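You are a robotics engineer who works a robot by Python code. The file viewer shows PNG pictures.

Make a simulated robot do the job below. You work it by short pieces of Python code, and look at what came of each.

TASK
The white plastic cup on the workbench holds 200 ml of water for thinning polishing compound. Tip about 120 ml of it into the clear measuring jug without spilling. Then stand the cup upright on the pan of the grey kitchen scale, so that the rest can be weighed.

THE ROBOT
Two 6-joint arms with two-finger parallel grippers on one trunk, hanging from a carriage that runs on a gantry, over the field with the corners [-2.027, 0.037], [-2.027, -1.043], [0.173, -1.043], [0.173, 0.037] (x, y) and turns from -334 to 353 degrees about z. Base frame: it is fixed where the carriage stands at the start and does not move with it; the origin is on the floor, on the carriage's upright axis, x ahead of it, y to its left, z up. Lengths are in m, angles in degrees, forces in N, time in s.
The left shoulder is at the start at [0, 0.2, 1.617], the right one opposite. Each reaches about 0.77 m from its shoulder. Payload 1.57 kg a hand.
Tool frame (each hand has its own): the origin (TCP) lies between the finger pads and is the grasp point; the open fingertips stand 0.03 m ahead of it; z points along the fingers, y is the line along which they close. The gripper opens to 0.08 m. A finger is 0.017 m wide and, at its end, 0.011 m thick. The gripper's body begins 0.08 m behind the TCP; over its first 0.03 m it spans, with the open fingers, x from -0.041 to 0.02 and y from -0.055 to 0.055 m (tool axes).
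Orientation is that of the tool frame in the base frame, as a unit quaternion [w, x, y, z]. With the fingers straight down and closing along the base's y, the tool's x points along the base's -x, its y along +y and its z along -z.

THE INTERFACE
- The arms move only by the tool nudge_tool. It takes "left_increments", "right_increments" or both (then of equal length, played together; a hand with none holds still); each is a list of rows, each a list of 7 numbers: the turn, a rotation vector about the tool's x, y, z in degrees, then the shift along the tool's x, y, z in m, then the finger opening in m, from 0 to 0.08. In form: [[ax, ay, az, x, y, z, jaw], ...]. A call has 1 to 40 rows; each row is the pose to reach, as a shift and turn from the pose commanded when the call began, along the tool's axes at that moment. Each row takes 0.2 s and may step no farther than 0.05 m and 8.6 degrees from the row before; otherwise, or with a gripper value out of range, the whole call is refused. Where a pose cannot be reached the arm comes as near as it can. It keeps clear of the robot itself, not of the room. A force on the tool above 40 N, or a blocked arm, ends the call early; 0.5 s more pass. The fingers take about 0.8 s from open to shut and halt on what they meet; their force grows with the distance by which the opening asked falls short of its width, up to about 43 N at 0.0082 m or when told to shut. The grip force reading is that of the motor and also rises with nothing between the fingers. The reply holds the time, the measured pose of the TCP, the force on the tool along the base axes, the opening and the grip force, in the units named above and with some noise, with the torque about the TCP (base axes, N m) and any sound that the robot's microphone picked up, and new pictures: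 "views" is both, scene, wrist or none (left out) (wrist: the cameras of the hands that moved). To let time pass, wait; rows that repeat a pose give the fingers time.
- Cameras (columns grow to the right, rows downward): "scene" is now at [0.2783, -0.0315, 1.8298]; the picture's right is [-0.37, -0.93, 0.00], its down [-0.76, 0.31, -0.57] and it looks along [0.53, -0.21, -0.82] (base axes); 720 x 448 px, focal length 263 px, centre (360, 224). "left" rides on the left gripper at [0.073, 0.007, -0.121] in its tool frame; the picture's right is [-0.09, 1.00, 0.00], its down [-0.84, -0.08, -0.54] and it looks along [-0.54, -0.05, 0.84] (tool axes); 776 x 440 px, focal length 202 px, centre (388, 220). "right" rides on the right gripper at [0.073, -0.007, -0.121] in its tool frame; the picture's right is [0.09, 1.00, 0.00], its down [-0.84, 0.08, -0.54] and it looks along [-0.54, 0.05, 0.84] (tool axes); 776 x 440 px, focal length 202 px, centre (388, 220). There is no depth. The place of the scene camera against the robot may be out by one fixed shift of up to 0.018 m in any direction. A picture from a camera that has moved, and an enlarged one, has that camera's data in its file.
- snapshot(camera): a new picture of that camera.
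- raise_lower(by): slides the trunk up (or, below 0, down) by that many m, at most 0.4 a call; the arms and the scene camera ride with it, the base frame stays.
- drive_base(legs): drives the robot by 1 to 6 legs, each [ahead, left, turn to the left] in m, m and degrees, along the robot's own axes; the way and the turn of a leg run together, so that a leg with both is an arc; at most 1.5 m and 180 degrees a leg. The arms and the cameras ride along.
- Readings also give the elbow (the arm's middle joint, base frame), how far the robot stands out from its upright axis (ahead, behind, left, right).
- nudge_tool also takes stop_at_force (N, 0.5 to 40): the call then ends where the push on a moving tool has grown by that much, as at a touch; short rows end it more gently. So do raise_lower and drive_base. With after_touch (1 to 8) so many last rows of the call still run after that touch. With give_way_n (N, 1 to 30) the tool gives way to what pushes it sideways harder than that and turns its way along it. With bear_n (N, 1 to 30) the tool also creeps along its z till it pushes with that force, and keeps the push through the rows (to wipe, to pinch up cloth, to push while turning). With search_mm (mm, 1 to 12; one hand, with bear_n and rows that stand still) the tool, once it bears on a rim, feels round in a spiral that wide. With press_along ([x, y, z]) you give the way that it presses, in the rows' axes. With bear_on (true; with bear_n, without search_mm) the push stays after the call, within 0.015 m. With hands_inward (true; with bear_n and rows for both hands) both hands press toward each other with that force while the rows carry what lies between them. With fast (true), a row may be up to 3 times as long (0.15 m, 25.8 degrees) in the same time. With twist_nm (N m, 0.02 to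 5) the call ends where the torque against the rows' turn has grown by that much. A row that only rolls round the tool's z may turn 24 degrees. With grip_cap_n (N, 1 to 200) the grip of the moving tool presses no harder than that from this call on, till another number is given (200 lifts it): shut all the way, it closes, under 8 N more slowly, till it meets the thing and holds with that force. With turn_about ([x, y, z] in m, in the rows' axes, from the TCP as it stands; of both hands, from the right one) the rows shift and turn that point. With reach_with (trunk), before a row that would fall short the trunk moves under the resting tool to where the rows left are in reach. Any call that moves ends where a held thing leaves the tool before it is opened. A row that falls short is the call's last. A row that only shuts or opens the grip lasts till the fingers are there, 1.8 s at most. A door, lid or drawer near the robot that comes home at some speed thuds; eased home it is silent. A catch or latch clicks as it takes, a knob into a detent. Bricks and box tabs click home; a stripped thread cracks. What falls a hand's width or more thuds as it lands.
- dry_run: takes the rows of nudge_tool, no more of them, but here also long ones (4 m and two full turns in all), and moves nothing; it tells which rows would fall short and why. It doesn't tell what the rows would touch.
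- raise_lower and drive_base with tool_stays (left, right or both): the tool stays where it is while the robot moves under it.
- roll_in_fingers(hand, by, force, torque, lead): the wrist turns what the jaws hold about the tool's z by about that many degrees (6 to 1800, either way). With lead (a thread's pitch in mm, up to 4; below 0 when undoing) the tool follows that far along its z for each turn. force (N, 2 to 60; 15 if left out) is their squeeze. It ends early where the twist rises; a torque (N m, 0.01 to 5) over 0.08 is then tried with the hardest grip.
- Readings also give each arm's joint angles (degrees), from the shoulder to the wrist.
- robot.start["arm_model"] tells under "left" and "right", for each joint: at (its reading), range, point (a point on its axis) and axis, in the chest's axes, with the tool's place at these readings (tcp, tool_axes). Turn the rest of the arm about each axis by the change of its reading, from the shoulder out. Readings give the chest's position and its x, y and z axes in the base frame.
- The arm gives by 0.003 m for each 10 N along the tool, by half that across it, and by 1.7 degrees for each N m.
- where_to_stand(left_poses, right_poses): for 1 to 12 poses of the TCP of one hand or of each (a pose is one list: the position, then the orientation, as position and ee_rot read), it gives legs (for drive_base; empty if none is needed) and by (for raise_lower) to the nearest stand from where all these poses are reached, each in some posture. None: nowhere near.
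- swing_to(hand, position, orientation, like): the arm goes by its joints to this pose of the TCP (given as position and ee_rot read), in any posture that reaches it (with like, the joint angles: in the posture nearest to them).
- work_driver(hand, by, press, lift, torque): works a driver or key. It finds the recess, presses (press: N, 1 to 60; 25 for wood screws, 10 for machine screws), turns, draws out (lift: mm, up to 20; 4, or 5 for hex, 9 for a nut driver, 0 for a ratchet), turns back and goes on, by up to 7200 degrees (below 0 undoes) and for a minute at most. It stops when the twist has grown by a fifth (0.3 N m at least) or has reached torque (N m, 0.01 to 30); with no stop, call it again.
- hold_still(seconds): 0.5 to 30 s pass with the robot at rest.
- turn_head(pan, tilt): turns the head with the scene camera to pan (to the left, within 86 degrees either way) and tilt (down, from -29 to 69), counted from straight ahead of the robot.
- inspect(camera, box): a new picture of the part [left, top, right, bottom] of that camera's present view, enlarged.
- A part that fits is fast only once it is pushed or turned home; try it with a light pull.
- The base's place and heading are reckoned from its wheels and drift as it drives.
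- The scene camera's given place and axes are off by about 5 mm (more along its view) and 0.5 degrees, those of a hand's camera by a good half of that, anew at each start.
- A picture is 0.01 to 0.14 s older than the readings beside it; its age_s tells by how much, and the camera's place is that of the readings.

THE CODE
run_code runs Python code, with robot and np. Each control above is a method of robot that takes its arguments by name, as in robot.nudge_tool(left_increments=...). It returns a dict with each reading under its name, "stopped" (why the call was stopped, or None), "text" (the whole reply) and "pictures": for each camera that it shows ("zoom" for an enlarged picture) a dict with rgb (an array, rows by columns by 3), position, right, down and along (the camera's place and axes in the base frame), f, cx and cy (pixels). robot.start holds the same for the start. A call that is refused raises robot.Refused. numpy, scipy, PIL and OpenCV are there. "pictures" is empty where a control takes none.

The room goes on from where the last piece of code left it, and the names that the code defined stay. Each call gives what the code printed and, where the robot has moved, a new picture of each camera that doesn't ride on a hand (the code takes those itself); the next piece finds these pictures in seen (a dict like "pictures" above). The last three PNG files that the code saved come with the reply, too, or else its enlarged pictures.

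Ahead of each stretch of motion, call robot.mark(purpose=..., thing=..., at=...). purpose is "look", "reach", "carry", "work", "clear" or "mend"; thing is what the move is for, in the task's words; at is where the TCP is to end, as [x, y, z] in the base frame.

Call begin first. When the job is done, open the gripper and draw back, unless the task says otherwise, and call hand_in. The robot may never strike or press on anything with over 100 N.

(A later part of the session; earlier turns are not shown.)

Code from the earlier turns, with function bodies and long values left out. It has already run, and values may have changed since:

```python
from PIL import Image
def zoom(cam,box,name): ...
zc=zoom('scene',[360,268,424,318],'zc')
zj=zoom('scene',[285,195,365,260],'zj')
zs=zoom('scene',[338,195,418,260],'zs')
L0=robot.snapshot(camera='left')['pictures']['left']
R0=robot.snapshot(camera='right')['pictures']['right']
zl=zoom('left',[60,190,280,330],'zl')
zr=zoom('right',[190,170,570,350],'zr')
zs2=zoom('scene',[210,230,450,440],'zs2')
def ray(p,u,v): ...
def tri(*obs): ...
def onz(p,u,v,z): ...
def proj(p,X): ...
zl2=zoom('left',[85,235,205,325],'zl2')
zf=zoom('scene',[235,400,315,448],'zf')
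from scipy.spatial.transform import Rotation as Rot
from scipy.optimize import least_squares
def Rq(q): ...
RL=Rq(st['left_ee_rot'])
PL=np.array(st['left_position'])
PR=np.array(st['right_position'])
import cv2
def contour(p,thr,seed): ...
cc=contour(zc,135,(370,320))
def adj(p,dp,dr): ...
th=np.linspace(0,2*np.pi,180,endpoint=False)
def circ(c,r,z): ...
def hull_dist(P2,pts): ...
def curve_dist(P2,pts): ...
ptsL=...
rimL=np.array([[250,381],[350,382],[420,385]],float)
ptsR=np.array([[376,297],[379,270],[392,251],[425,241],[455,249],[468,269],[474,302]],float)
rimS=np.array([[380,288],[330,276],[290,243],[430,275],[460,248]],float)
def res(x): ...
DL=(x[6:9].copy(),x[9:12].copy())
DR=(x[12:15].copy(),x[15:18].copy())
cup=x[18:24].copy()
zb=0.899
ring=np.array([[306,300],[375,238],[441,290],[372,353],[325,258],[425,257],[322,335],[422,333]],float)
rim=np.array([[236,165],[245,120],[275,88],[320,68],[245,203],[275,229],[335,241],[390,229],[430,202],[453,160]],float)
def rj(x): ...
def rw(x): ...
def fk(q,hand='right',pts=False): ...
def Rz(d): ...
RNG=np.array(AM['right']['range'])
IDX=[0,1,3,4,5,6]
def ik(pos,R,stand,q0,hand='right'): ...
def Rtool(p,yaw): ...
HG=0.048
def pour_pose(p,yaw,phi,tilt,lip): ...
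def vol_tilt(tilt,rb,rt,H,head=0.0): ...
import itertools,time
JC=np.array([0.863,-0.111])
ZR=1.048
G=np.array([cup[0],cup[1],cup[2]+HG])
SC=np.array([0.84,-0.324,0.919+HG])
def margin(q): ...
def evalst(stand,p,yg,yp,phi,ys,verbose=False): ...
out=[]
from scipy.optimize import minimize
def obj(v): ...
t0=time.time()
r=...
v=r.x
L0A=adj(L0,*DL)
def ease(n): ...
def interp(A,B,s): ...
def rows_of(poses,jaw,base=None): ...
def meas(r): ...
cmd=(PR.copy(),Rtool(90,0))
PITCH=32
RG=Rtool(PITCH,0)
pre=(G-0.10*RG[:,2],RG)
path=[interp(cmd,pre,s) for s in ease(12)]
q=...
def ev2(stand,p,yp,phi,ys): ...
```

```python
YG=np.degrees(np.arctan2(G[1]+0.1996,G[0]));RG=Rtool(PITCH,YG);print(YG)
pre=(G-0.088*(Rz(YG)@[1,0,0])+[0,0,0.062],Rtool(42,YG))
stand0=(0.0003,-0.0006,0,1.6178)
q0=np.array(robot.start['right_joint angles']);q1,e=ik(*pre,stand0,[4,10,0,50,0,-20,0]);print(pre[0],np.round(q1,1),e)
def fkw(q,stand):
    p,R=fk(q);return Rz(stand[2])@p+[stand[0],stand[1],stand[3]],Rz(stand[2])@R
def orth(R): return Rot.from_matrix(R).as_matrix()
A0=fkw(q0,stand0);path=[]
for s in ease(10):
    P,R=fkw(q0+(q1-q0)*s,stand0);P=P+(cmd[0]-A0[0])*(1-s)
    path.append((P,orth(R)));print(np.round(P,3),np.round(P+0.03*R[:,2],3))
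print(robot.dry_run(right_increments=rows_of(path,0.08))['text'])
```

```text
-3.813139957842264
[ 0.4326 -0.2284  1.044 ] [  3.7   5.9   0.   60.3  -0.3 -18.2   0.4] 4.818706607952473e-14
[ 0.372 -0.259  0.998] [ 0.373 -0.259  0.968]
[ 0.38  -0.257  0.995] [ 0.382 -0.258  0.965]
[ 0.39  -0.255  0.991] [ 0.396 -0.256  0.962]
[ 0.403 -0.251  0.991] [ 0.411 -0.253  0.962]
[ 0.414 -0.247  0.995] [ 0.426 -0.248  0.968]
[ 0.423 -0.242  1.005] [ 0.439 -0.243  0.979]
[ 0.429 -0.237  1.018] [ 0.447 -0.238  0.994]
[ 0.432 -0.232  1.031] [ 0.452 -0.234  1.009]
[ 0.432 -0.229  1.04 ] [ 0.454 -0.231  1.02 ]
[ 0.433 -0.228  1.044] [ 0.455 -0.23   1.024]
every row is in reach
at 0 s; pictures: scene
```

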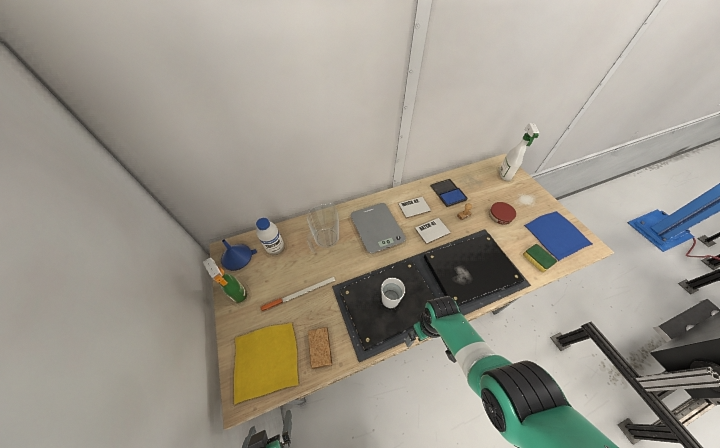

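```python
def show(r,keys=('stopped','t','right_position','right_ee_rot','right_wrist_force','right_wrist_torque','right_grip_width','right_gripper_force','right_joint angles','left_position','chest position','robot x, y, heading')):
    for k in keys:
        if k in r: print(k,r[k])
def go(path,jaw,**kw):
    global cmd
    r=robot.nudge_tool(right_increments=rows_of(path,jaw),**kw)
    cmd=path[-1];P,R=meas(r)
    print(r['text']);print('err',P-cmd[0],np.degrees(Rot.from_matrix(R@cmd[1].T).as_rotvec()))
    return r
robot.mark(purpose='reach',thing='white plastic cup',at=[float(v) for v in G])
r=go(path,0.08,views='wrist')
R1=r['pictures']['right'];Image.fromarray(R1['rgb']).save('R1.png')
```

```text
t: 2.5
left_position: [0.321, 0.2002, 0.9998]
left_ee_rot: [0.248, 0.0, 0.969, 0.0]
left_wrist_force: [0.0, 0.6, 0.1]
left_wrist_torque: [-0.02, 0.02, 0.01]
left_grip_width: 0.08
left_gripper_force: 0.1
left_joint angles: [0.0, -5.4, 0.0, 74.6, 0.0, -40.5, 0.0]
left_elbow: [0.0056, 0.1987, 1.3131]
right_position: [0.4318, -0.2285, 1.0445]
right_ee_rot: [0.405, 0.031, 0.914, -0.012]
right_wrist_force: [0.2, 0.2, -0.2]
right_wrist_torque: [0.03, 0.04, -0.03]
right_grip_width: 0.0802
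right_gripper_force: 0.0
right_joint angles: [4.0, 5.7, 0.0, 61.1, 0.7, -19.0, -0.7]
right_elbow: [0.0618, -0.2094, 1.3179]
right joints allow a turn about the tool's z of: [170.0, -170.0]
trunk travel left (down, up): [-0.616, 0.02]
robot x, y, heading: [-0.0027, 0.0035, -0.1]
stands out: [0.463, 0.094, 0.263, 0.284]
chest position: [0.0003, -0.0006, 1.6178]
chest axes: [[1.0, 0.0, 0.0], [0.0, 1.0, 0.0], [0.0, 0.0, 1.0]]
head pan, tilt: [-21.9, 55.0]
err [-0.0008 -0.0001  0.0005] [0.1952 0.1965 0.0089]
at 3 s; pictures: scene, R1.png
```

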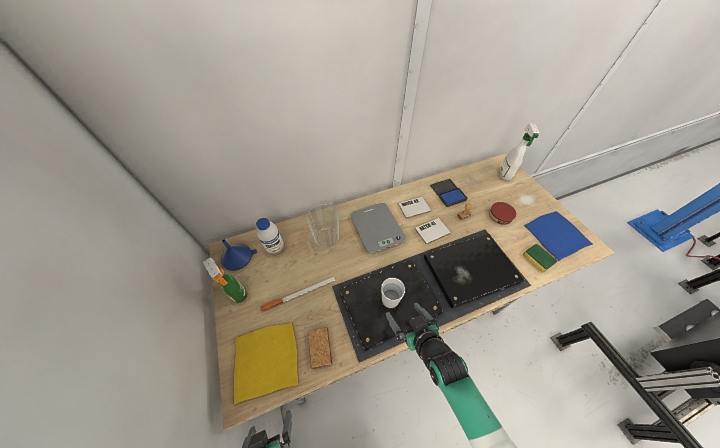

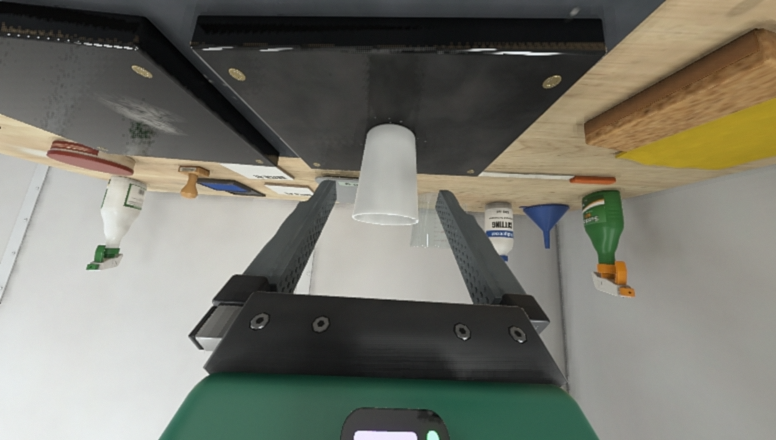

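```python
zr1=zoom('right',[300,110,480,235],'zr1')
zr2=zoom('right',[390,175,490,260],'zr2')
zp=zoom('scene',[330,250,470,360],'zp')
```

```text
zr1 {'position': array([ 0.2937, -0.2277,  1.0714]), 'right': array([ 0.0056,  0.9978, -0.0664]), 'down': array([0.1638, 0.0646, 0.9844]), 'along': array([ 0.9865, -0.0164, -0.163 ]), 'f': np.float64(710.9), 'cx': np.float64(381.0), 'cy': np.float64(387.2), 'age_s': np.float64(0.043), 'rgb': (440, 776, 3)}
zr2 {'position': array([ 0.2937, -0.2277,  1.0714]), 'right': array([ 0.0056,  0.9978, -0.0664]), 'down': array([0.1638, 0.0646, 0.9844]), 'along': array([ 0.9865, -0.0164, -0.163 ]), 'f': np.float64(1045.5), 'cx': np.float64(118.8), 'cy': np.float64(232.9), 'age_s': np.float64(0.043), 'rgb': (440, 776, 3)}
zp {'position': array([ 0.2783, -0.0315,  1.8298]), 'right': array([-0.3736, -0.9276,  0.    ]), 'down': array([-0.7598,  0.306 , -0.5737]), 'along': array([ 0.5321, -0.2143, -0.8191]), 'f': np.float64(1071.1), 'cx': np.float64(197.1), 'cy': np.float64(-105.9), 'age_s': np.float64(0.029), 'rgb': (448, 720, 3)}
at 3 s; pictures: zr1.png, zr2.png, zp.png
```

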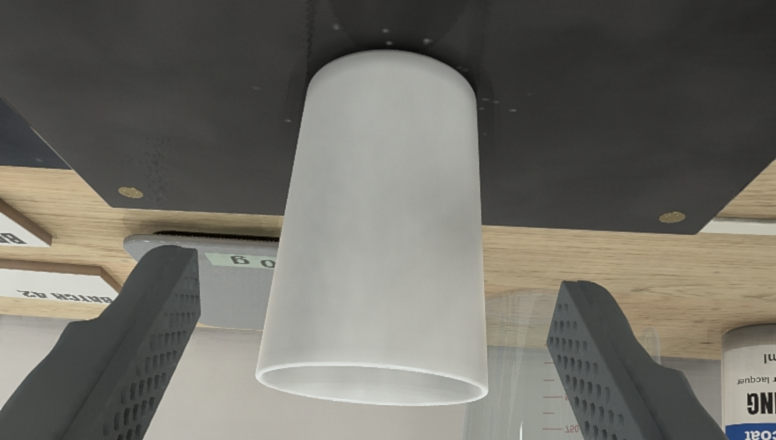

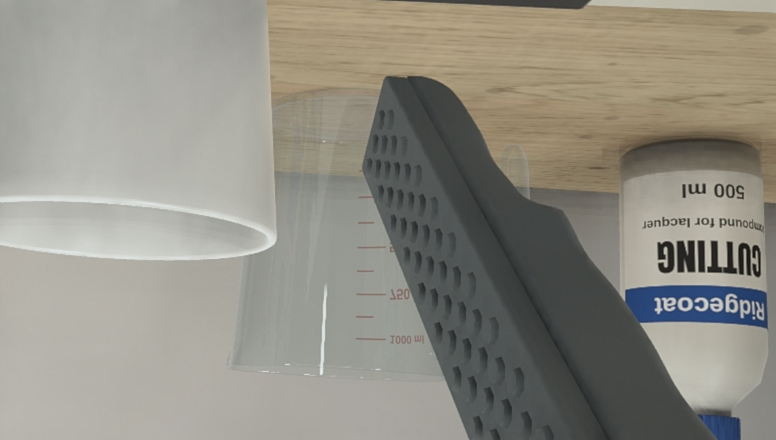

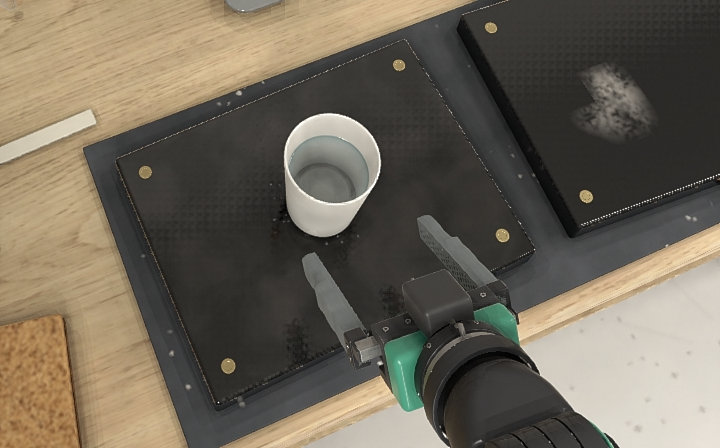

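```python
def adjc(p,dp,dr):
    B=np.stack([p['right'],p['down'],p['along']],1)
    return adj(p,B@dp,B@dr)
g=cv2.cvtColor(zr1['rgb'],cv2.COLOR_RGB2GRAY).astype(float)
ptsR1=[]
for v in range(90,210,15):
    row=g[v];d=np.diff(row)
    ptsR1+=[[280+np.argmax(d[280:330])+1,v+.5],[455+np.argmin(d[455:500])+1,v+.5]]
for u in range(330,460,20):
    d=np.diff(g[:,u]);ptsR1.append([u+.5,44+np.argmax(d[44:85])+1])
ptsR1+=[[256,375],[487.5,390],[267,310],[485.5,310],[420,406],[360,403],[300,394]]
ptsR1=np.array(ptsR1,float)
rimR1=np.array([[330,362],[380,365],[440,372]],float)
feat=[[(zp,'S',228,366),(zl,'L',403,124),(zr,'R',653,180),(R1,'R',552.5,82)],[(zp,'S',145,172),(zl,'L',661,230),(zr1,'R',672,217)],[(zp,'S',586,196.5),(zr,'R',53,152),(R1,'R',142,72)],[(zs2,'S',421,281),(zr,'R',737,90)],[(zs,'S',500,295),(zl2,'L',659,211)],
 [(zp,'S',399,65),(zr1,'R',130,192)],[(zp,'S',502.5,235.5),(R1,'R',237,74.5)],[(zs,'S',454,293),(zr1,'R',213,265)],[(zs,'S',470,325),(zr1,'R',204,253)]]
def res(x):
    D={'S':(x[0:3],x[3:6]),'L':(x[6:9],x[9:12]),'R':(x[12:15],x[15:18])}
    A=lambda p,k: adj(p,*D[k]) if k=='S' else adjc(p,*D[k])
    c=x[18:20];z0,h,rb,rt=x[20:24]
    r=list(x[0:3]/0.011)+list(x[3:6]/0.006)+list(x[6:9]/0.002)+list(x[9:12]/0.004)+list(x[12:15]/0.002)+list(x[15:18]/0.004)
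    F=x[24:].reshape(-1,3)
    for f,X in zip(feat,F):
        for p,k,u,v in f: r+=list((proj(A(p,k),X)-[u,v])/(0.6+p['f']/1000))
    r+=[(F[i,2]-z0)/0.0005 for i in (0,1,5,6)]+[(F[i,2]-F[4,2])/0.001 for i in (7,8)]
    P=np.vstack([circ(c,rb,z0+0.001),circ(c,rt,z0+h)]);T=circ(c,rt,z0+h)
    r+=list(hull_dist(proj(A(zc,'S'),P),cc[::25])/1.5)
    r+=list(curve_dist(proj(A(zc,'S'),T),rimS)/3)
    r+=list(hull_dist(proj(A(zl2,'L'),P),ptsL)/1.5)
    r+=list(curve_dist(proj(A(zl2,'L'),T),rimL)/2)
    r+=list(hull_dist(proj(A(zr,'R'),P),ptsR)/1.5)
    r+=list(hull_dist(proj(A(zr1,'R'),P),ptsR1)/1.5)
    r+=list(curve_dist(proj(A(zr1,'R'),T),rimR1)/2)
    q=A(zf,'S')
    r+=list((proj(q,PL+RL@np.array([-0.007,0.04,0.03]))-[176,249])/5)+list((proj(q,PL+RL@np.array([-0.007,-0.04,0.03]))-[463,115])/5)
    return np.array(r)
x0=np.r_[np.zeros(18),cup,np.array([tri(*[(p,u,v) for p,k,u,v in f])[0] for f in feat]).ravel()]
sol=least_squares(res,x0,x_scale=0.01);x=sol.x
print(sol.cost);print(x[:18].reshape(3,6));print('cup',x[18:24]);print(x[24:].reshape(-1,3))
cov=np.linalg.inv(sol.jac.T@sol.jac);print(np.sqrt(np.diag(cov))[18:24])
print(np.round(sol.fun,1))
DS=(x[0:3].copy(),x[3:6].copy());DRc=(x[12:15].copy(),x[15:18].copy());cup=x[18:24].copy()
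zjA=adj(zj,*DS);zr2A=adjc(zr2,*DRc)
def rj(x):
    P=np.vstack([circ(x[:2],x[6],x[5]),circ(x[:2],x[3],x[5]+x[4])])
    return np.r_[curve_dist(proj(zjA,circ(x[:2],x[2],x[5]+0.004)),ring),curve_dist(proj(zjA,circ(x[:2],x[3],x[5]+x[4])),rim),
      hull_dist(proj(zr2A,P),np.array([[340,88],[300,93],[246,265],[240,320],[400,380],[330,376]],float)),hull_dist(proj(zjA,P),np.array([[370,365],[330,357],[456,290],[280,290]],float))/2]
s=least_squares(rj,[0.863,-0.111,0.04,0.059,0.15,0.899,0.046],x_scale=0.01);print('jug',s.x,np.round(s.fun,1));jug=s.x
```

```text
20.29302966609712
[[-0.0069  0.0064 -0.0034  0.0019 -0.0046  0.0027]
 [-0.0006  0.0019 -0.0006 -0.0015 -0.0038 -0.0008]
 [-0.0002  0.001   0.0027  0.0019  0.0007  0.0003]]
cup [ 0.5213 -0.2344  0.9343  0.1004  0.0288  0.0368]
[[ 0.4313 -0.1123  0.9348]
 [ 0.6014 -0.1066  0.9345]
 [ 0.4428 -0.4458  0.9351]
 [ 0.3867 -0.0632  0.9016]
 [ 0.7452 -0.3792  0.9188]
 [ 0.6103 -0.3567  0.9343]
 [ 0.4404 -0.3626  0.9344]
 [ 0.7567 -0.3543  0.9188]
 [ 0.7333 -0.3542  0.9188]]
[0.0011 0.0018 0.0012 0.0005 0.0002 0.0002]
[-0.6  0.6 -0.3  0.3 -0.8  0.5 -0.3  0.9 -0.3 -0.4 -1.  -0.2 -0.1  0.5  1.3  0.5  0.2  0.1  0.6 -0.4  0.6 -0.3  0.  -0.7 -0.3 -0.3  0.9 -0.1  0.5
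 -0.3  0.  -0.1  0.1 -0.6  0.5 -0.2 -0.5  0.4  0.1  1.2 -0.2  0.4  0.2  0.1  0.1 -0.   0.3 -0.1  0.1 -0.  -0.2 -0.4  0.  -0.3 -0.1  0.1 -0.1  0.1
  0.5 -0.1  0.3 -0.   1.1  0.3  0.   0.1 -0.  -0.   0.2 -0.1  0.1  0.1  0.2  0.4  0.4 -0.2 -0.1 -0.7 -0.9 -0.3  0.4 -0.2  0.2  0.1  0.1  0.5  0.3
  0.2  0.3 -0.3 -0.3 -0.5  0.1 -0.4 -0.3  0.2  0.7  0.8  0.9  0.6  0.4  0.3 -1.1 -0.7  0.1  1.8  1.8 -0.8 -0.7  0.2  0.8  0.7  0.1  0.2  0.1  0.1
 -0.6  0.3 -0.4  0.2  0.9  1.2 -0.4  0.3 -0.5 -0.1  0.4  0.1  0.   0.3  0.3  0.4  0.5  0.6  0.1  0.2  0.4  0.4 -0.  -0.3 -0.2  0.1 -0.3 -0.1  0.
 -0.5  0.1 -0.2  0.5  0.6  0.5  0.1 -0.5  0.8  0.3  0.6  1.  -0.7 -1.   0.6]
jug [ 0.8651 -0.1107  0.0406  0.0592  0.1464  0.8998  0.0478] [ 1.3  1.1  1.   2.   1.3  1.5  0.2  2.5  2.5  0.8  1.6  1.8  1.7  1.2  1.5  1.9  1.1  0.2 -1.8 -2.   0.7 -0.2 -1.7 -2.2 -0.1 -0.1  1.7  1.3]
at 3 s; pictures: none, as the robot has not moved
```

```python
G=np.array([cup[0],cup[1],cup[2]+HG])
robot.mark(purpose='reach',thing='white plastic cup',at=[float(v) for v in G])
r=robot.raise_lower(by=-0.135,tool_stays='right')
print(r['text'])
P,R=meas(r);print('err',P-cmd[0],np.degrees(Rot.from_matrix(R@cmd[1].T).as_rotvec()))
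s=robot.snapshot(camera='right');print(s['text']);print(list(s.keys()))
```

```text
t: 5.2
left_position: [0.3211, 0.2006, 0.8653]
left_ee_rot: [0.247, 0.0, 0.969, 0.0]
left_wrist_force: [0.2, -0.8, -0.3]
left_wrist_torque: [-0.01, -0.01, -0.01]
left_grip_width: 0.08
left_gripper_force: 0.0
left_joint angles: [0.0, -5.1, 0.0, 73.8, 0.0, -40.0, 0.0]
left_elbow: [0.0043, 0.2024, 1.1791]
right_position: [0.4318, -0.2288, 1.0446]
right_ee_rot: [0.405, 0.031, 0.914, -0.012]
right_wrist_force: [-0.6, 0.4, -0.2]
right_wrist_torque: [0.0, -0.04, -0.01]
right_grip_width: 0.0802
right_gripper_force: 0.1
right_joint angles: [4.1, -0.8, 0.0, 102.4, 0.4, -53.8, -0.3]
right_elbow: [0.029, -0.1992, 1.1819]
trunk travel left (down, up): [-0.481, 0.155]
robot x, y, heading: [-0.0027, 0.0035, -0.1]
stands out: [0.463, 0.094, 0.263, 0.284]
chest position: [-0.0001, -0.0001, 1.4842]
chest axes: [[1.0, 0.0, 0.0], [0.0, 1.0, 0.0], [0.0, 0.0, 1.0]]
head pan, tilt: [-21.9, 55.0]
err [-0.0008 -0.0004  0.0006] [0.1952 0.1965 0.0089]
taken
['stopped', 'text', 'taken', 'pictures']
at 5 s; pictures: scene
```

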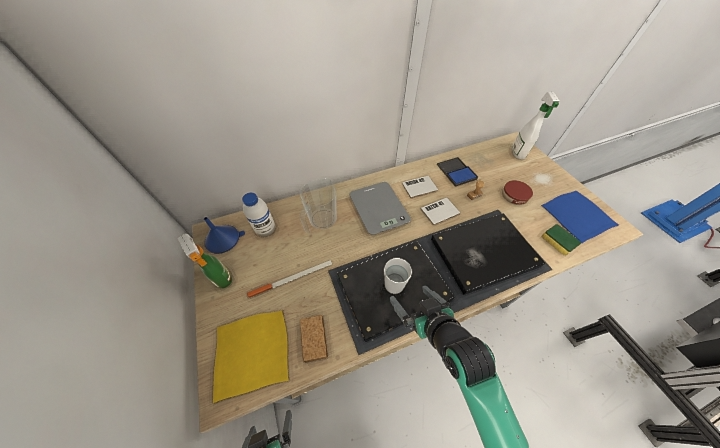

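```python
r=robot.hold_still(seconds=2)
print(r['text'])
zc2=zoom('scene',[376,252,420,298],'zc2')
zj2=zoom('scene',[285,170,355,235],'zj2')
zs3=zoom('scene',[340,175,420,240],'zs3')
```

```text
t: 7.2
left_position: [0.3212, 0.2006, 0.865]
left_ee_rot: [0.248, 0.0, 0.969, 0.0]
left_wrist_force: [0.0, -0.1, -0.9]
left_mean force: [0.21, -0.06, 0.03]
left_wrist_torque: [0.03, -0.01, 0.01]
left_grip_width: 0.08
left_gripper_force: 0.1
left_joint angles: [0.0, -5.1, 0.0, 73.7, 0.0, -39.9, 0.0]
left_elbow: [0.0043, 0.2024, 1.1791]
right_position: [0.4318, -0.2288, 1.0442]
right_ee_rot: [0.405, 0.031, 0.914, -0.012]
right_wrist_force: [-0.1, 0.4, 0.3]
right_mean force: [-0.01, 0.18, 0.14]
right_wrist_torque: [0.02, 0.03, 0.01]
right_grip_width: 0.0802
right_gripper_force: 0.2
right_joint angles: [4.1, -0.8, 0.0, 102.3, 0.4, -53.7, -0.3]
right_elbow: [0.029, -0.1992, 1.1819]
trunk travel left (down, up): [-0.481, 0.155]
robot x, y, heading: [-0.0027, 0.0035, -0.1]
stands out: [0.463, 0.094, 0.263, 0.284]
chest position: [-0.0001, -0.0001, 1.4842]
chest axes: [[1.0, 0.0, 0.0], [0.0, 1.0, 0.0], [0.0, 0.0, 1.0]]
head pan, tilt: [-21.9, 55.0]
zc2 {'position': array([ 0.2783, -0.0315,  1.6971]), 'right': array([-0.3736, -0.9276,  0.    ]), 'down': array([-0.7598,  0.306 , -0.5737]), 'along': array([ 0.5321, -0.2143, -0.8191]), 'f': np.float64(2561.4), 'cx': np.float64(-10.1), 'cy': np.float64(-272.7), 'age_s': np.float64(0.038), 'rgb': (448, 720, 3)}
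zj2 {'position': array([ 0.2783, -0.0315,  1.6971]), 'right': array([-0.3736, -0.9276,  0.    ]), 'down': array([-0.7598,  0.306 , -0.5737]), 'along': array([ 0.5321, -0.2143, -0.8191]), 'f': np.float64(1812.7), 'cx': np.float64(635.7), 'cy': np.float64(372.2), 'age_s': np.float64(0.038), 'rgb': (448, 720, 3)}
zs3 {'position': array([ 0.2783, -0.0315,  1.6971]), 'right': array([-0.3736, -0.9276,  0.    ]), 'down': array([-0.7598,  0.306 , -0.5737]), 'along': array([ 0.5321, -0.2143, -0.8191]), 'f': np.float64(1812.7), 'cx': np.float64(222.2), 'cy': np.float64(337.7), 'age_s': np.float64(0.038), 'rgb': (448, 720, 3)}
at 7 s; pictures: scene, zc2.png, zj2.png, zs3.png
```

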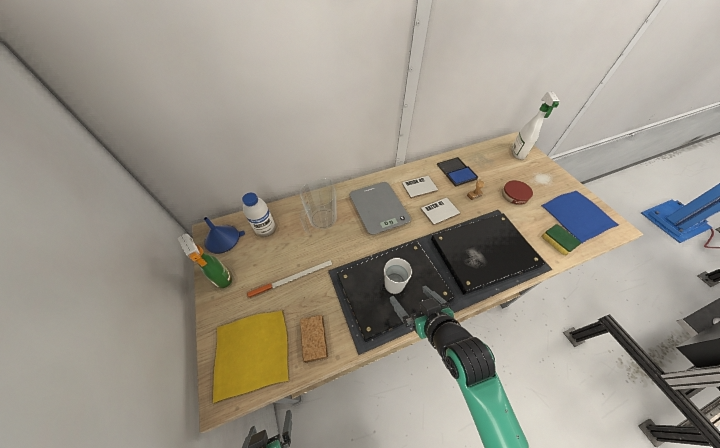

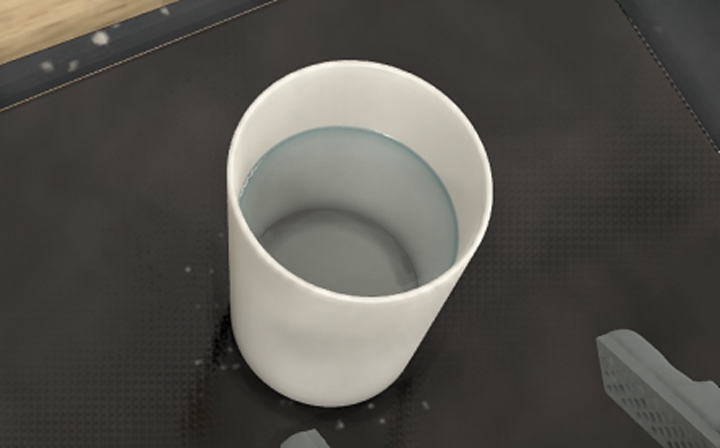

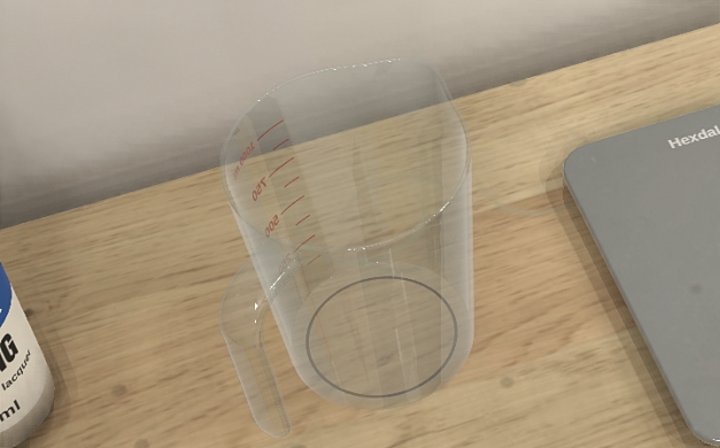

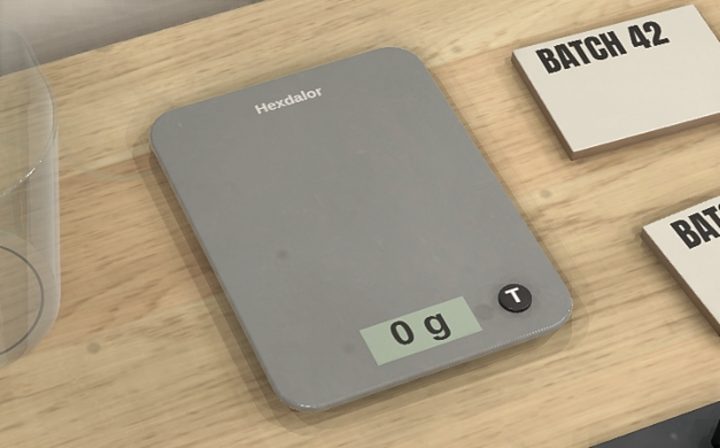

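```python
big=cv2.resize(zc2['rgb'][40:320,210:510],None,fx=3,fy=3,interpolation=cv2.INTER_CUBIC);Image.fromarray(big).save('big.png')
def radial_edge(p,C3,score,w=8,idx=None):
    P2=proj(p,C3);c=P2.mean(0);out=[]
    from scipy.ndimage import map_coordinates,gaussian_filter
    sc=gaussian_filter(score,0.8)
    for i in (idx if idx is not None else range(len(P2))):
        n=P2[i]-c;n/=np.linalg.norm(n);t=np.arange(-w,w+.01,.25);pts=P2[i]+t[:,None]*n
        v=map_coordinates(sc,[pts[:,1]-.5,pts[:,0]-.5],order=1);d=-np.gradient(v);k=np.argmax(d)
        out.append(pts[k])
    return np.array(out)
zc2A=adj(zc2,*DS)
cc2=contour(zc2,130,(330,350))
def rr(x):
    P=np.vstack([circ(x[:2],x[3],cup[2]+0.001),circ(x[:2],x[2],cup[2]+cup[3])]);return hull_dist(proj(zc2A,P),cc2[::8])
s=least_squares(rr,[*cup[:2],cup[5],cup[4]],x_scale=0.01);print(s.x,np.std(s.fun));cx2=s.x
im=zc2['rgb'].astype(float)
idx=[i for i in range(180) if np.cos(th[i]-np.radians(-35))>-0.1]
we=radial_edge(zc2A,circ(cx2[:2],0.032,cup[2]+0.070),-im[...,0],10,idx)
def rw(x): return curve_dist(proj(zc2A,circ(cx2[:2],x[0],cup[2]+x[1])),we)
s=least_squares(rw,[0.032,0.07],x_scale=0.01,loss='soft_l1');print('water r,h',s.x,np.std(s.fun));wfit=s.x
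bt=np.array([[258,235],[280,218],[310,209],[340,209],[370,219],[395,238],[410,260],[416,285]],float)
def rb_(x): return curve_dist(proj(zc2A,circ(cx2[:2],x[0],cup[2]+x[1])),bt)
s=least_squares(rb_,[0.027,0.003],x_scale=0.01);print('bottom r,h',s.x,np.round(s.fun,1))
im=big.copy()
for rr_,hh,col in ((0.0368,cup[3],(255,0,0)),(0.0348,cup[3],(0,160,0)),(wfit[0],wfit[1],(0,0,255))):
    for u,v in proj(zc2A,circ(cx2[:2],rr_,cup[2]+hh))[::3]: cv2.circle(im,(int((u-210)*3),int((v-40)*3)),1,col,-1)
Image.fromarray(im).save('big.png')
```

```text
[ 0.5218 -0.2344  0.037   0.0283] 0.938152860872971
water r,h [0.0321 0.0685] 0.5525430996973514
bottom r,h [0.0269 0.0226] [2.5 1.4 0.2 0.1 0.  0.1 0.7 2.8]
at 7 s; pictures: big.png
```

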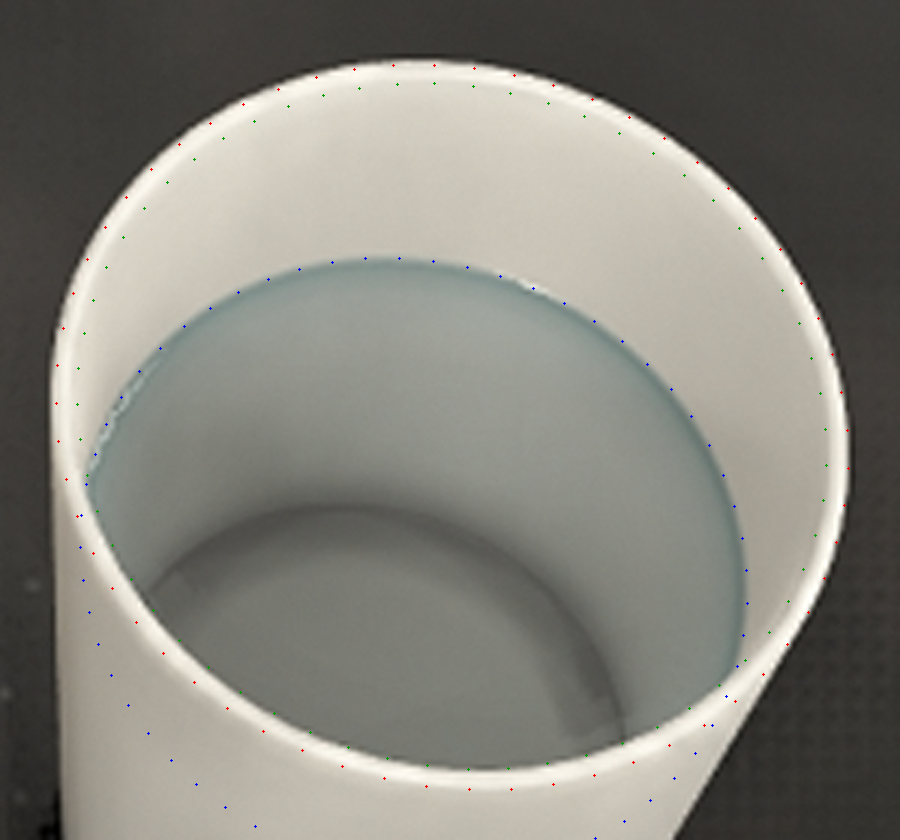

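```python
Pn,Rn=meas(r)
zpA=adj(zp,*DS);zr1A=adjc(zr1,*DRc)
for sy in (1,-1):
    for sx in (1,-1):
        X=Pn+Rn@np.array([sx*0.0085,sy*0.0405,0.03]);print(sy,sx,proj(zpA,X).round(),proj(zr1A,X).round(),proj(zc2A,X).round())
print('tip R',tri((zc2A,597,338),(zr1A,200,318)),'tip L',tri((zpA,316,255),(zr1A,548,346)))
for a in (tri((zc2A,597,338),(zr1A,200,318))[0],tri((zpA,316,255),(zr1A,548,346))[0]): print(Rn.T@(a-Pn))
```

```text
1 1 [317. 273.] [570. 276.] [321. 490.]
1 -1 [313. 253.] [553. 341.] [310. 434.]
-1 1 [417. 239.] [209. 244.] [597. 399.]
-1 -1 [414. 219.] [212. 313.] [587. 344.]
tip R (array([ 0.457 , -0.2737,  1.0316]), [0.0, 0.0]) tip L (array([ 0.4598, -0.1916,  1.0322]), [0.0004, 0.0004])
[-0.0097 -0.0432  0.0292]
[-0.0081  0.0389  0.027 ]
at 7 s; pictures: none, as the robot has not moved
```

```python
G=np.array([cup[0]+0.0005,cup[1]+0.0018,cup[2]+HG])
RG=Rtool(PITCH,YG)
path=[interp(cmd,(G,RG),s) for s in ease(9)]
path+= [path[-1],path[-1],path[-1]]
jaw=[0.08]*10+[0.0,0.0]
print(robot.dry_run(right_increments=rows_of(path,jaw))['text'])
r=go(path,jaw,grip_cap_n=12,views='wrist')
R2=r['pictures']['right'];Image.fromarray(R2['rgb']).save('R2.png')
zc3=zoom('scene',[366,245,436,310],'zc3')
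```

```text
every row is in reach
t: 11.0
left_position: [0.3212, 0.2006, 0.8649]
left_ee_rot: [0.248, 0.0, 0.969, 0.0]
left_wrist_force: [0.1, 0.2, 0.5]
left_mean force: [-0.12, -0.03, -0.12]
left_wrist_torque: [0.05, 0.0, 0.02]
left_grip_width: 0.08
left_gripper_force: 0.2
left_joint angles: [0.0, -5.1, 0.0, 73.6, 0.0, -39.9, 0.0]
left_elbow: [0.0043, 0.2024, 1.1791]
right_position: [0.5186, -0.235, 0.9829]
right_ee_rot: [0.486, 0.028, 0.873, -0.016]
right_wrist_force: [0.6, 0.0, 0.5]
right_mean force: [0.28, -0.14, 0.06]
right_wrist_torque: [0.01, 0.01, 0.02]
right_grip_width: 0.0669
right_gripper_force: 13.5
right_joint angles: [3.9, 15.8, 0.0, 57.3, 0.4, -15.1, -0.5]
right_elbow: [0.115, -0.2037, 1.1998]
right joints allow a turn about the tool's z of: [170.0, -170.0]
trunk travel left (down, up): [-0.481, 0.155]
robot x, y, heading: [-0.0027, 0.0035, -0.1]
stands out: [0.552, 0.094, 0.263, 0.283]
chest position: [-0.0001, -0.0001, 1.4842]
chest axes: [[1.0, 0.0, 0.0], [0.0, 1.0, 0.0], [0.0, 0.0, 1.0]]
head pan, tilt: [-21.9, 55.0]
err [-0.0032 -0.0024  0.0006] [-0.055  -0.2076  0.1162]
zc3 {'position': array([ 0.2783, -0.0316,  1.6971]), 'right': array([-0.3736, -0.9276,  0.    ]), 'down': array([-0.7598,  0.306 , -0.5737]), 'along': array([ 0.5321, -0.2143, -0.8191]), 'f': np.float64(1812.7), 'cx': np.float64(77.4), 'cy': np.float64(-144.7), 'age_s': np.float64(0.051), 'rgb': (448, 720, 3)}
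at 11 s; pictures: scene, R2.png, zc3.png
```

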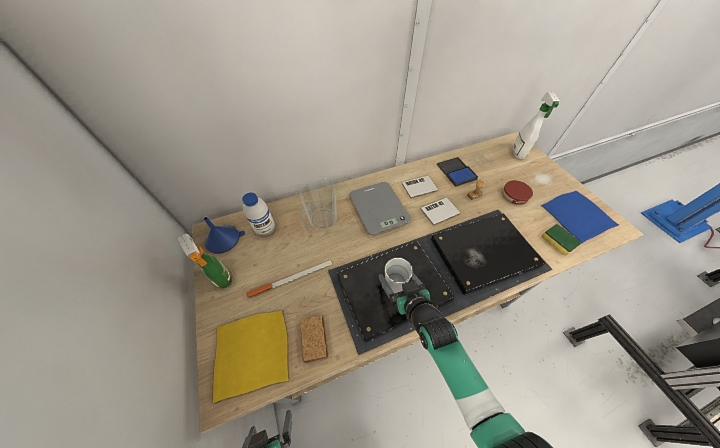

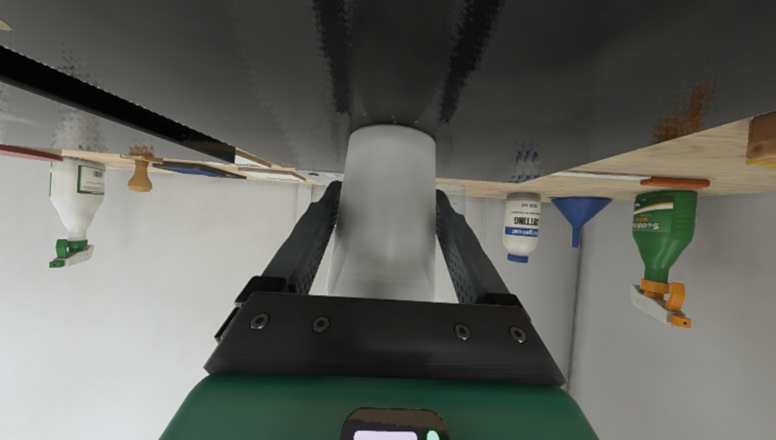

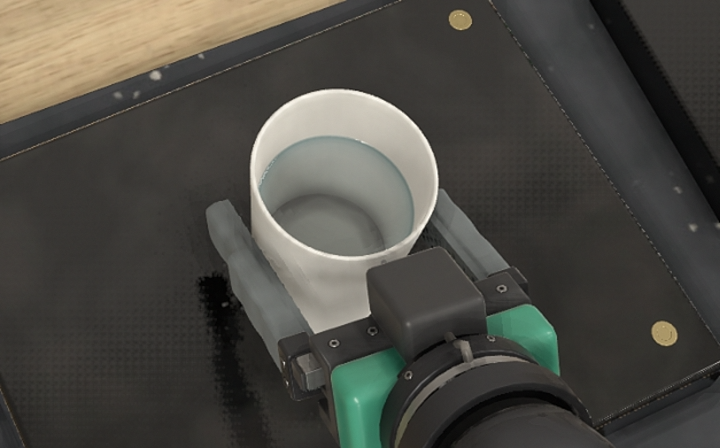

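```python
Pg,Rg=meas(r);cmd=(Pg.copy(),RG.copy())
zc3A=adj(zc3,*DS)
cc3=contour(zc3,135,(340,110));cc3=cc3[(cc3[:,1]<178)]
def rr(x): return hull_dist(proj(zc3A,circ(x[:2],0.037,cup[2]+cup[3])),cc3[::4])
s=least_squares(rr,cup[:2],x_scale=0.01);print('rim centre now',s.x,np.std(s.fun),'TCP',Pg)
def arc(a,l,t,s):
    th_=np.radians(t*s)
    if abs(th_)<1e-9: return np.array([a*s,l*s])
    k=np.radians(t);return np.array([a*np.sin(th_)-l*(1-np.cos(th_)),a*(1-np.cos(th_))+l*np.sin(th_)])/k
def leg_for(dx,dy,t):
    M=np.stack([arc(1,0,t,1),arc(0,1,t,1)],1);return np.linalg.solve(M,[dx,dy])
for tgt,hold,yaw in (((0.163,-0.19,45),(0.615,-0.24,1.05),8),((0.163,-0.19,45),(0.615,-0.24,1.05),15),((0.163,-0.17,47),(0.615,-0.24,1.05),8),((0.163,-0.17,47),(0.615,-0.235,1.05),0)):
    a,l=leg_for(*tgt);print(tgt,hold,yaw,a,l)
    q=np.array(r['right_joint angles'])
    for s_ in np.linspace(0,1,6):
        xy=arc(a,l,tgt[2],s_);st_=(xy[0],xy[1],tgt[2]*s_,1.484)
        q,e=ik(np.array(hold),Rtool(PITCH,yaw),st_,q)
        lh=np.r_[xy,0]+np.array([[0.345,0.255,0],[0.345,0.145,0],[0.0,0.263,0]])@Rz(st_[2]).T
        print('  ',np.round(xy,3),np.round(q),round(e,2),np.round(lh.max(0)[:2],3))
```

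```text
rim centre now [ 0.5219 -0.2366] 0.3025151680926173 TCP [ 0.5186 -0.235   0.9829]
(0.163, -0.19, 45) (0.615, -0.24, 1.05) 8 0.0799208646591112 -0.2441412456209108
   [ 0. -0.] [  9.  39.   0.  35.  42. -22. -49.] 0.0 [0.345 0.263]
   [ 0.02  -0.047] [ 12.  22.   0.  65.  19. -31. -23.] 0.0 [0.338 0.258]
   [ 0.047 -0.091] [ 15.   9.   0.  84.   8. -35.  -9.] 0.0 [0.33  0.258]
   [ 0.08 -0.13] [ 18.  -2.   0.  98.  -2. -37.   2.] 0.0 [0.322 0.254]
   [ 0.119 -0.163] [ 19. -14.   0. 109. -13. -38.  15.] 0.0 [0.313 0.246]
   [ 0.163 -0.19 ] [ 17. -25.   0. 117. -28. -39.  33.] 0.0 [0.304 0.234]
(0.163, -0.19, 45) (0.615, -0.24, 1.05) 15 0.0799208646591112 -0.2441412456209108
   [ 0. -0.] [ 12.  45.   0.  22.  64. -25. -76.] 0.0 [0.345 0.263]
   [ 0.02  -0.047] [ 16.  23.   0.  63.  34. -35. -41.] 0.0 [0.338 0.258]
   [ 0.047 -0.091] [ 20.  10.   0.  83.  23. -38. -27.] 0.0 [0.33  0.258]
   [ 0.08 -0.13] [ 23.  -2.   0.  97.  15. -39. -18.] 0.0 [0.322 0.254]
   [ 0.119 -0.163] [ 26. -14.   0. 109.   7. -37.  -8.] 0.0 [0.313 0.246]
   [ 0.163 -0.19 ] [ 27. -26.   0. 117.  -5. -33.   6.] 0.0 [0.304 0.234]
(0.163, -0.17, 47) (0.615, -0.24, 1.05) 8 0.08402969499855009 -0.22721343678091277
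   [ 0. -0.] [  9.  39.   0.  35.  42. -22. -49.] 0.0 [0.345 0.263]
   [ 0.02  -0.044] [ 13.  21.   0.  66.  20. -31. -23.] 0.0 [0.337 0.264]
   [ 0.048 -0.084] [ 18.   8.   0.  85.  10. -36. -12.] 0.0 [0.328 0.269]
   [ 0.081 -0.119] [ 22.  -4.   0.  99.   2. -38.  -3.] 0.0 [0.317 0.269]
   [ 0.12  -0.148] [ 26. -15.   0. 110.  -6. -37.   7.] 0.0 [0.305 0.265]
   [ 0.163 -0.17 ] [ 28. -28.   0. 118. -16. -34.  19.] 0.0 [0.292 0.256]
(0.163, -0.17, 47) (0.615, -0.235, 1.05) 0 0.08402969499855009 -0.22721343678091277
   [ 0. -0.] [  5.  36.   0.  39.  13. -18. -15.] 0.0 [0.345 0.263]
   [ 0.02  -0.044] [  9.  21.   0.  67.  -2. -30.   2.] 0.0 [0.337 0.264]
   [ 0.048 -0.084] [ 12.   8.   0.  85. -10. -36.  12.] 0.0 [0.328 0.269]
   [ 0.081 -0.119] [ 15.  -3.   0.  98. -18. -40.  21.] 0.0 [0.317 0.269]
   [ 0.12  -0.148] [ 16. -14.   0. 109. -27. -42.  33.] 0.0 [0.305 0.265]
   [ 0.163 -0.17 ] [ 15. -26.   0. 117. -39. -45.  48.] 0.0 [0.292 0.256]
at 11 s; pictures: none, as the robot has not moved
```

```python
def bez(pts,s):
    pts=[np.array(p,float) for p in pts]
    while len(pts)>1: pts=[a+(b-a)*s for a,b in zip(pts[:-1],pts[1:])]
    return pts[0]
hold=np.array([0.605,-0.238,1.052])
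path=[(bez([cmd[0],cmd[0]+[0,0,0.06],hold],s),Rtool(PITCH,YG+(3-YG)*s)) for s in ease(11)]
print(robot.dry_run(right_increments=rows_of(path,0.0))['text'])
robot.mark(purpose='carry',thing='white plastic cup',at=[0.887,-0.2,1.09])
r=go(path,0.0,views='wrist')
R3=r['pictures']['right'];Image.fromarray(R3['rgb']).save('R3.png')
S=robot.snapshot(camera='scene')['pictures']['scene']
u,v=proj(adj(S,*DS),hold+[0,0,0.03]);zc4=zoom('scene',[int(u-30),int(v-28),int(u+30),int(v+28)],'zc4')
```

```text
every row is in reach
t: 13.7
left_position: [0.3208, 0.2007, 0.8648]
left_ee_rot: [0.247, 0.0, 0.969, 0.0]
left_wrist_force: [1.1, -0.3, -0.9]
left_wrist_torque: [0.0, 0.03, 0.04]
left_grip_width: 0.08
left_gripper_force: 0.1
left_joint angles: [0.0, -5.1, 0.0, 73.6, 0.0, -39.9, 0.0]
left_elbow: [0.0043, 0.2024, 1.1791]
right_position: [0.607, -0.2349, 1.0504]
right_ee_rot: [0.484, -0.022, 0.875, 0.011]
right_wrist_force: [0.4, -0.5, -2.3]
right_wrist_torque: [0.02, 0.01, 0.01]
right_grip_width: 0.0669
right_gripper_force: 12.8
right_joint angles: [6.3, 33.4, 0.0, 45.2, 20.6, -22.3, -24.1]
right_elbow: [0.1932, -0.2199, 1.2483]
right joints allow a turn about the tool's z of: [190.0, -150.0]
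trunk travel left (down, up): [-0.481, 0.155]
robot x, y, heading: [-0.0027, 0.0035, -0.1]
stands out: [0.638, 0.094, 0.263, 0.292]
chest position: [-0.0002, 0.0, 1.4842]
chest axes: [[1.0, 0.0, -0.0002], [0.0, 1.0, 0.0001], [0.0002, -0.0001, 1.0]]
head pan, tilt: [-21.9, 55.0]
err [ 0.002   0.0031 -0.0016] [-0.1224  0.0991 -0.1844]
zc4 {'position': array([ 0.2782, -0.0315,  1.697 ]), 'right': array([-0.3736, -0.9276,  0.    ]), 'down': array([-0.7599,  0.306 , -0.5735]), 'along': array([ 0.532 , -0.2143, -0.8192]), 'f': np.float64(2104.0), 'cx': np.float64(144.0), 'cy': np.float64(128.0), 'age_s': np.float64(0.039), 'rgb': (448, 720, 3)}
at 14 s; pictures: scene, R3.png, zc4.png
```

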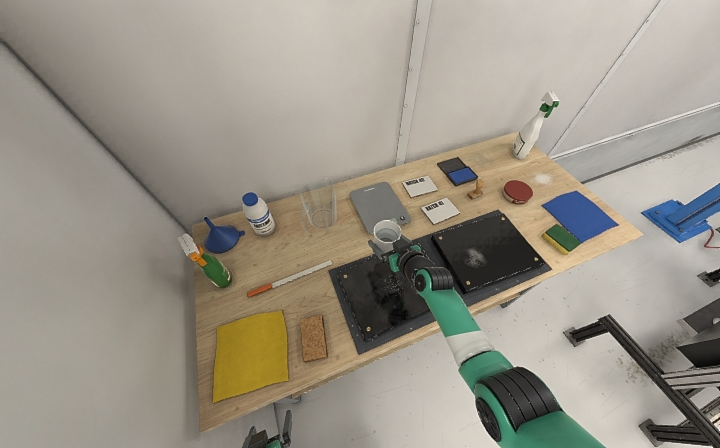

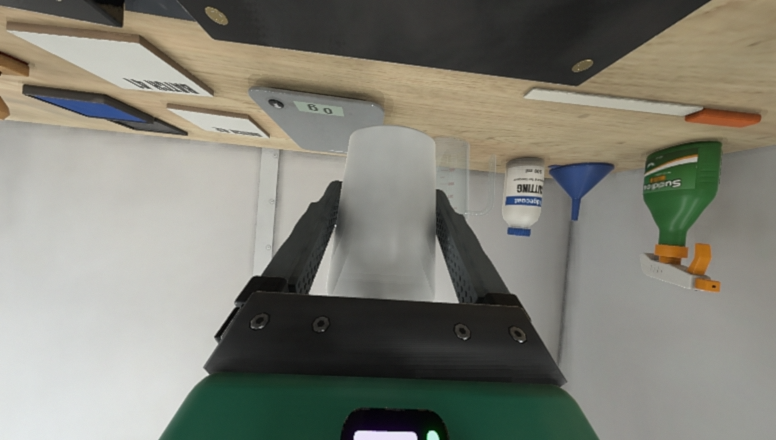

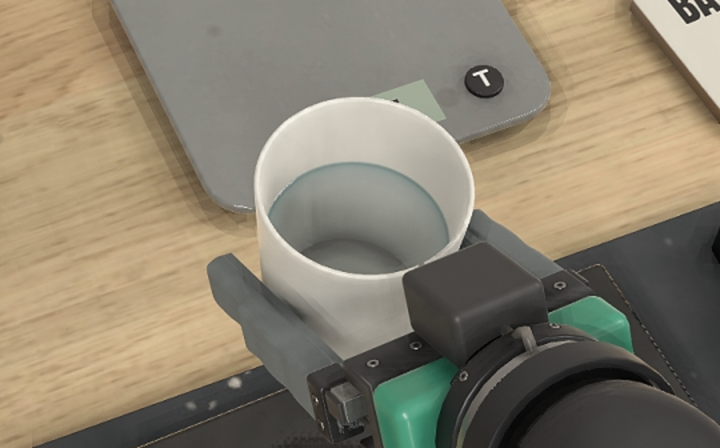

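```python
a,l=leg_for(0.163,-0.175,47);print(a,l)
robot.mark(purpose='carry',thing='white plastic cup',at=[0.887,-0.2,1.09])
r=robot.drive_base(legs=[[float(a),float(l),47]],tool_stays='right')
print(r['text'])
R4=robot.snapshot(camera='right')['pictures']['right'];Image.fromarray(R4['rgb']).save('R4.png')
```

```text
0.08197893312745676 -0.23192986618630304
t: 20.8
left_position: [0.2429, 0.1931, 0.8642]
left_ee_rot: [0.228, -0.378, 0.892, 0.096]
left_wrist_force: [0.4, -0.1, -0.6]
left_wrist_torque: [0.01, 0.01, 0.04]
left_grip_width: 0.08
left_gripper_force: 0.1
left_joint angles: [0.0, -5.1, 0.0, 73.6, 0.0, -39.9, 0.0]
left_elbow: [0.024, -0.0301, 1.1777]
right_position: [0.6054, -0.2455, 1.0509]
right_ee_rot: [0.483, -0.014, 0.875, 0.01]
right_wrist_force: [0.2, 1.4, -2.6]
right_wrist_torque: [0.03, 0.0, -0.05]
right_grip_width: 0.0669
right_gripper_force: 12.7
right_joint angles: [16.3, -27.5, 0.0, 118.6, -35.6, -42.2, 43.6]
right_elbow: [0.2091, -0.3678, 1.2007]
trunk travel left (down, up): [-0.483, 0.153]
robot x, y, heading: [0.1594, -0.1741, 45.9]
stands out: [0.343, 0.169, 0.263, 0.419]
chest position: [0.1605, -0.1757, 1.4847]
chest axes: [[0.696, 0.718, -0.0002], [-0.718, 0.696, 0.0001], [0.0002, 0.0, 1.0]]
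head pan, tilt: [-21.9, 55.0]
at 21 s; pictures: scene, R4.png
```

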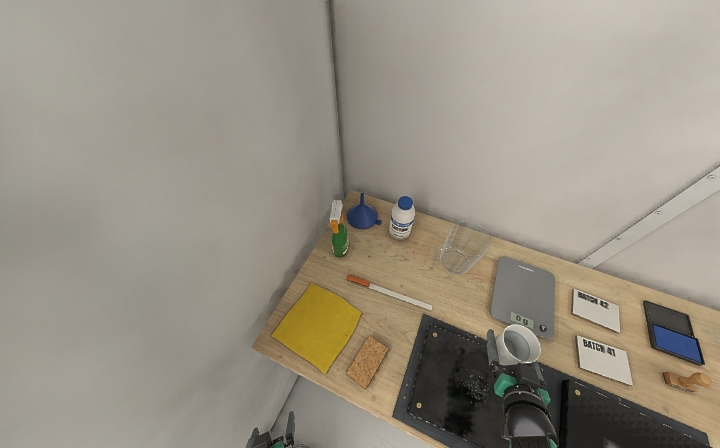

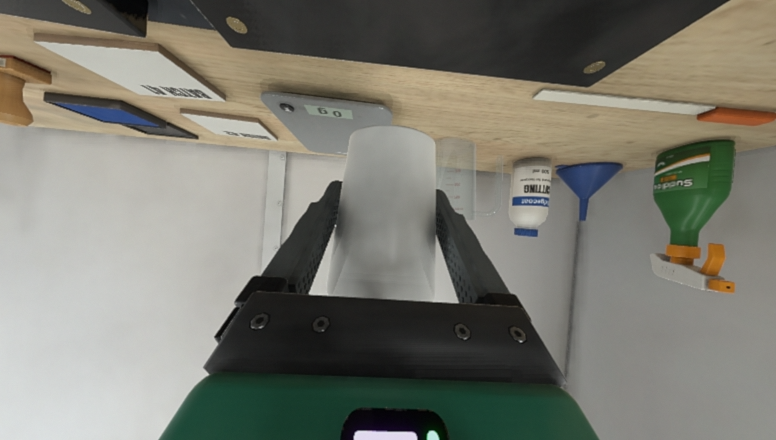

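```python
r=robot.hold_still(seconds=8)
print(r['right_mean force'],r['left_mean force'],r['right_position'],r['right_ee_rot'],r['chest position'],r['chest axes'])
Wfull=[r['right_mean force']]
zj4=zoom('scene',[425,212,505,282],'zj4')
zp4=zoom('scene',[400,245,600,420],'zp4')
zr4=zoom('right',[420,125,520,230],'zr4')
```

```text
[0.08, -0.03, -2.23] [-0.1, -0.02, -0.02] [0.6056, -0.2454, 1.0509] [0.483, -0.014, 0.875, 0.01] [0.1606, -0.1757, 1.4847] [[0.696, 0.718, -0.0001], [-0.718, 0.696, 0.0001], [0.0001, 0.0, 1.0]]
zj4 {'position': array([0.3786, 0.0019, 1.6971]), 'right': array([ 0.406 , -0.9139, -0.0001]), 'down': array([-0.7486, -0.3326, -0.5736]), 'along': array([ 0.5241,  0.2329, -0.8192]), 'f': np.float64(1683.2), 'cx': np.float64(-312.0), 'cy': np.float64(76.8), 'age_s': np.float64(0.044), 'rgb': (448, 720, 3)}
zp4 {'position': array([0.3786, 0.0019, 1.6971]), 'right': array([ 0.406 , -0.9139, -0.0001]), 'down': array([-0.7486, -0.3326, -0.5736]), 'along': array([ 0.5241,  0.2329, -0.8192]), 'f': np.float64(673.3), 'cx': np.float64(1.6), 'cy': np.float64(-53.8), 'age_s': np.float64(0.044), 'rgb': (448, 720, 3)}
zr4 {'position': array([ 0.4639, -0.258 ,  1.0534]), 'right': array([-0.0824,  0.9938, -0.0743]), 'down': array([-0.0152,  0.0733,  0.9972]), 'along': array([0.9965, 0.0833, 0.0092]), 'f': np.float64(846.3), 'cx': np.float64(44.4), 'cy': np.float64(398.1), 'age_s': np.float64(0.024), 'rgb': (440, 776, 3)}
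at 29 s; pictures: scene, zj4.png, zp4.png, zr4.png
```

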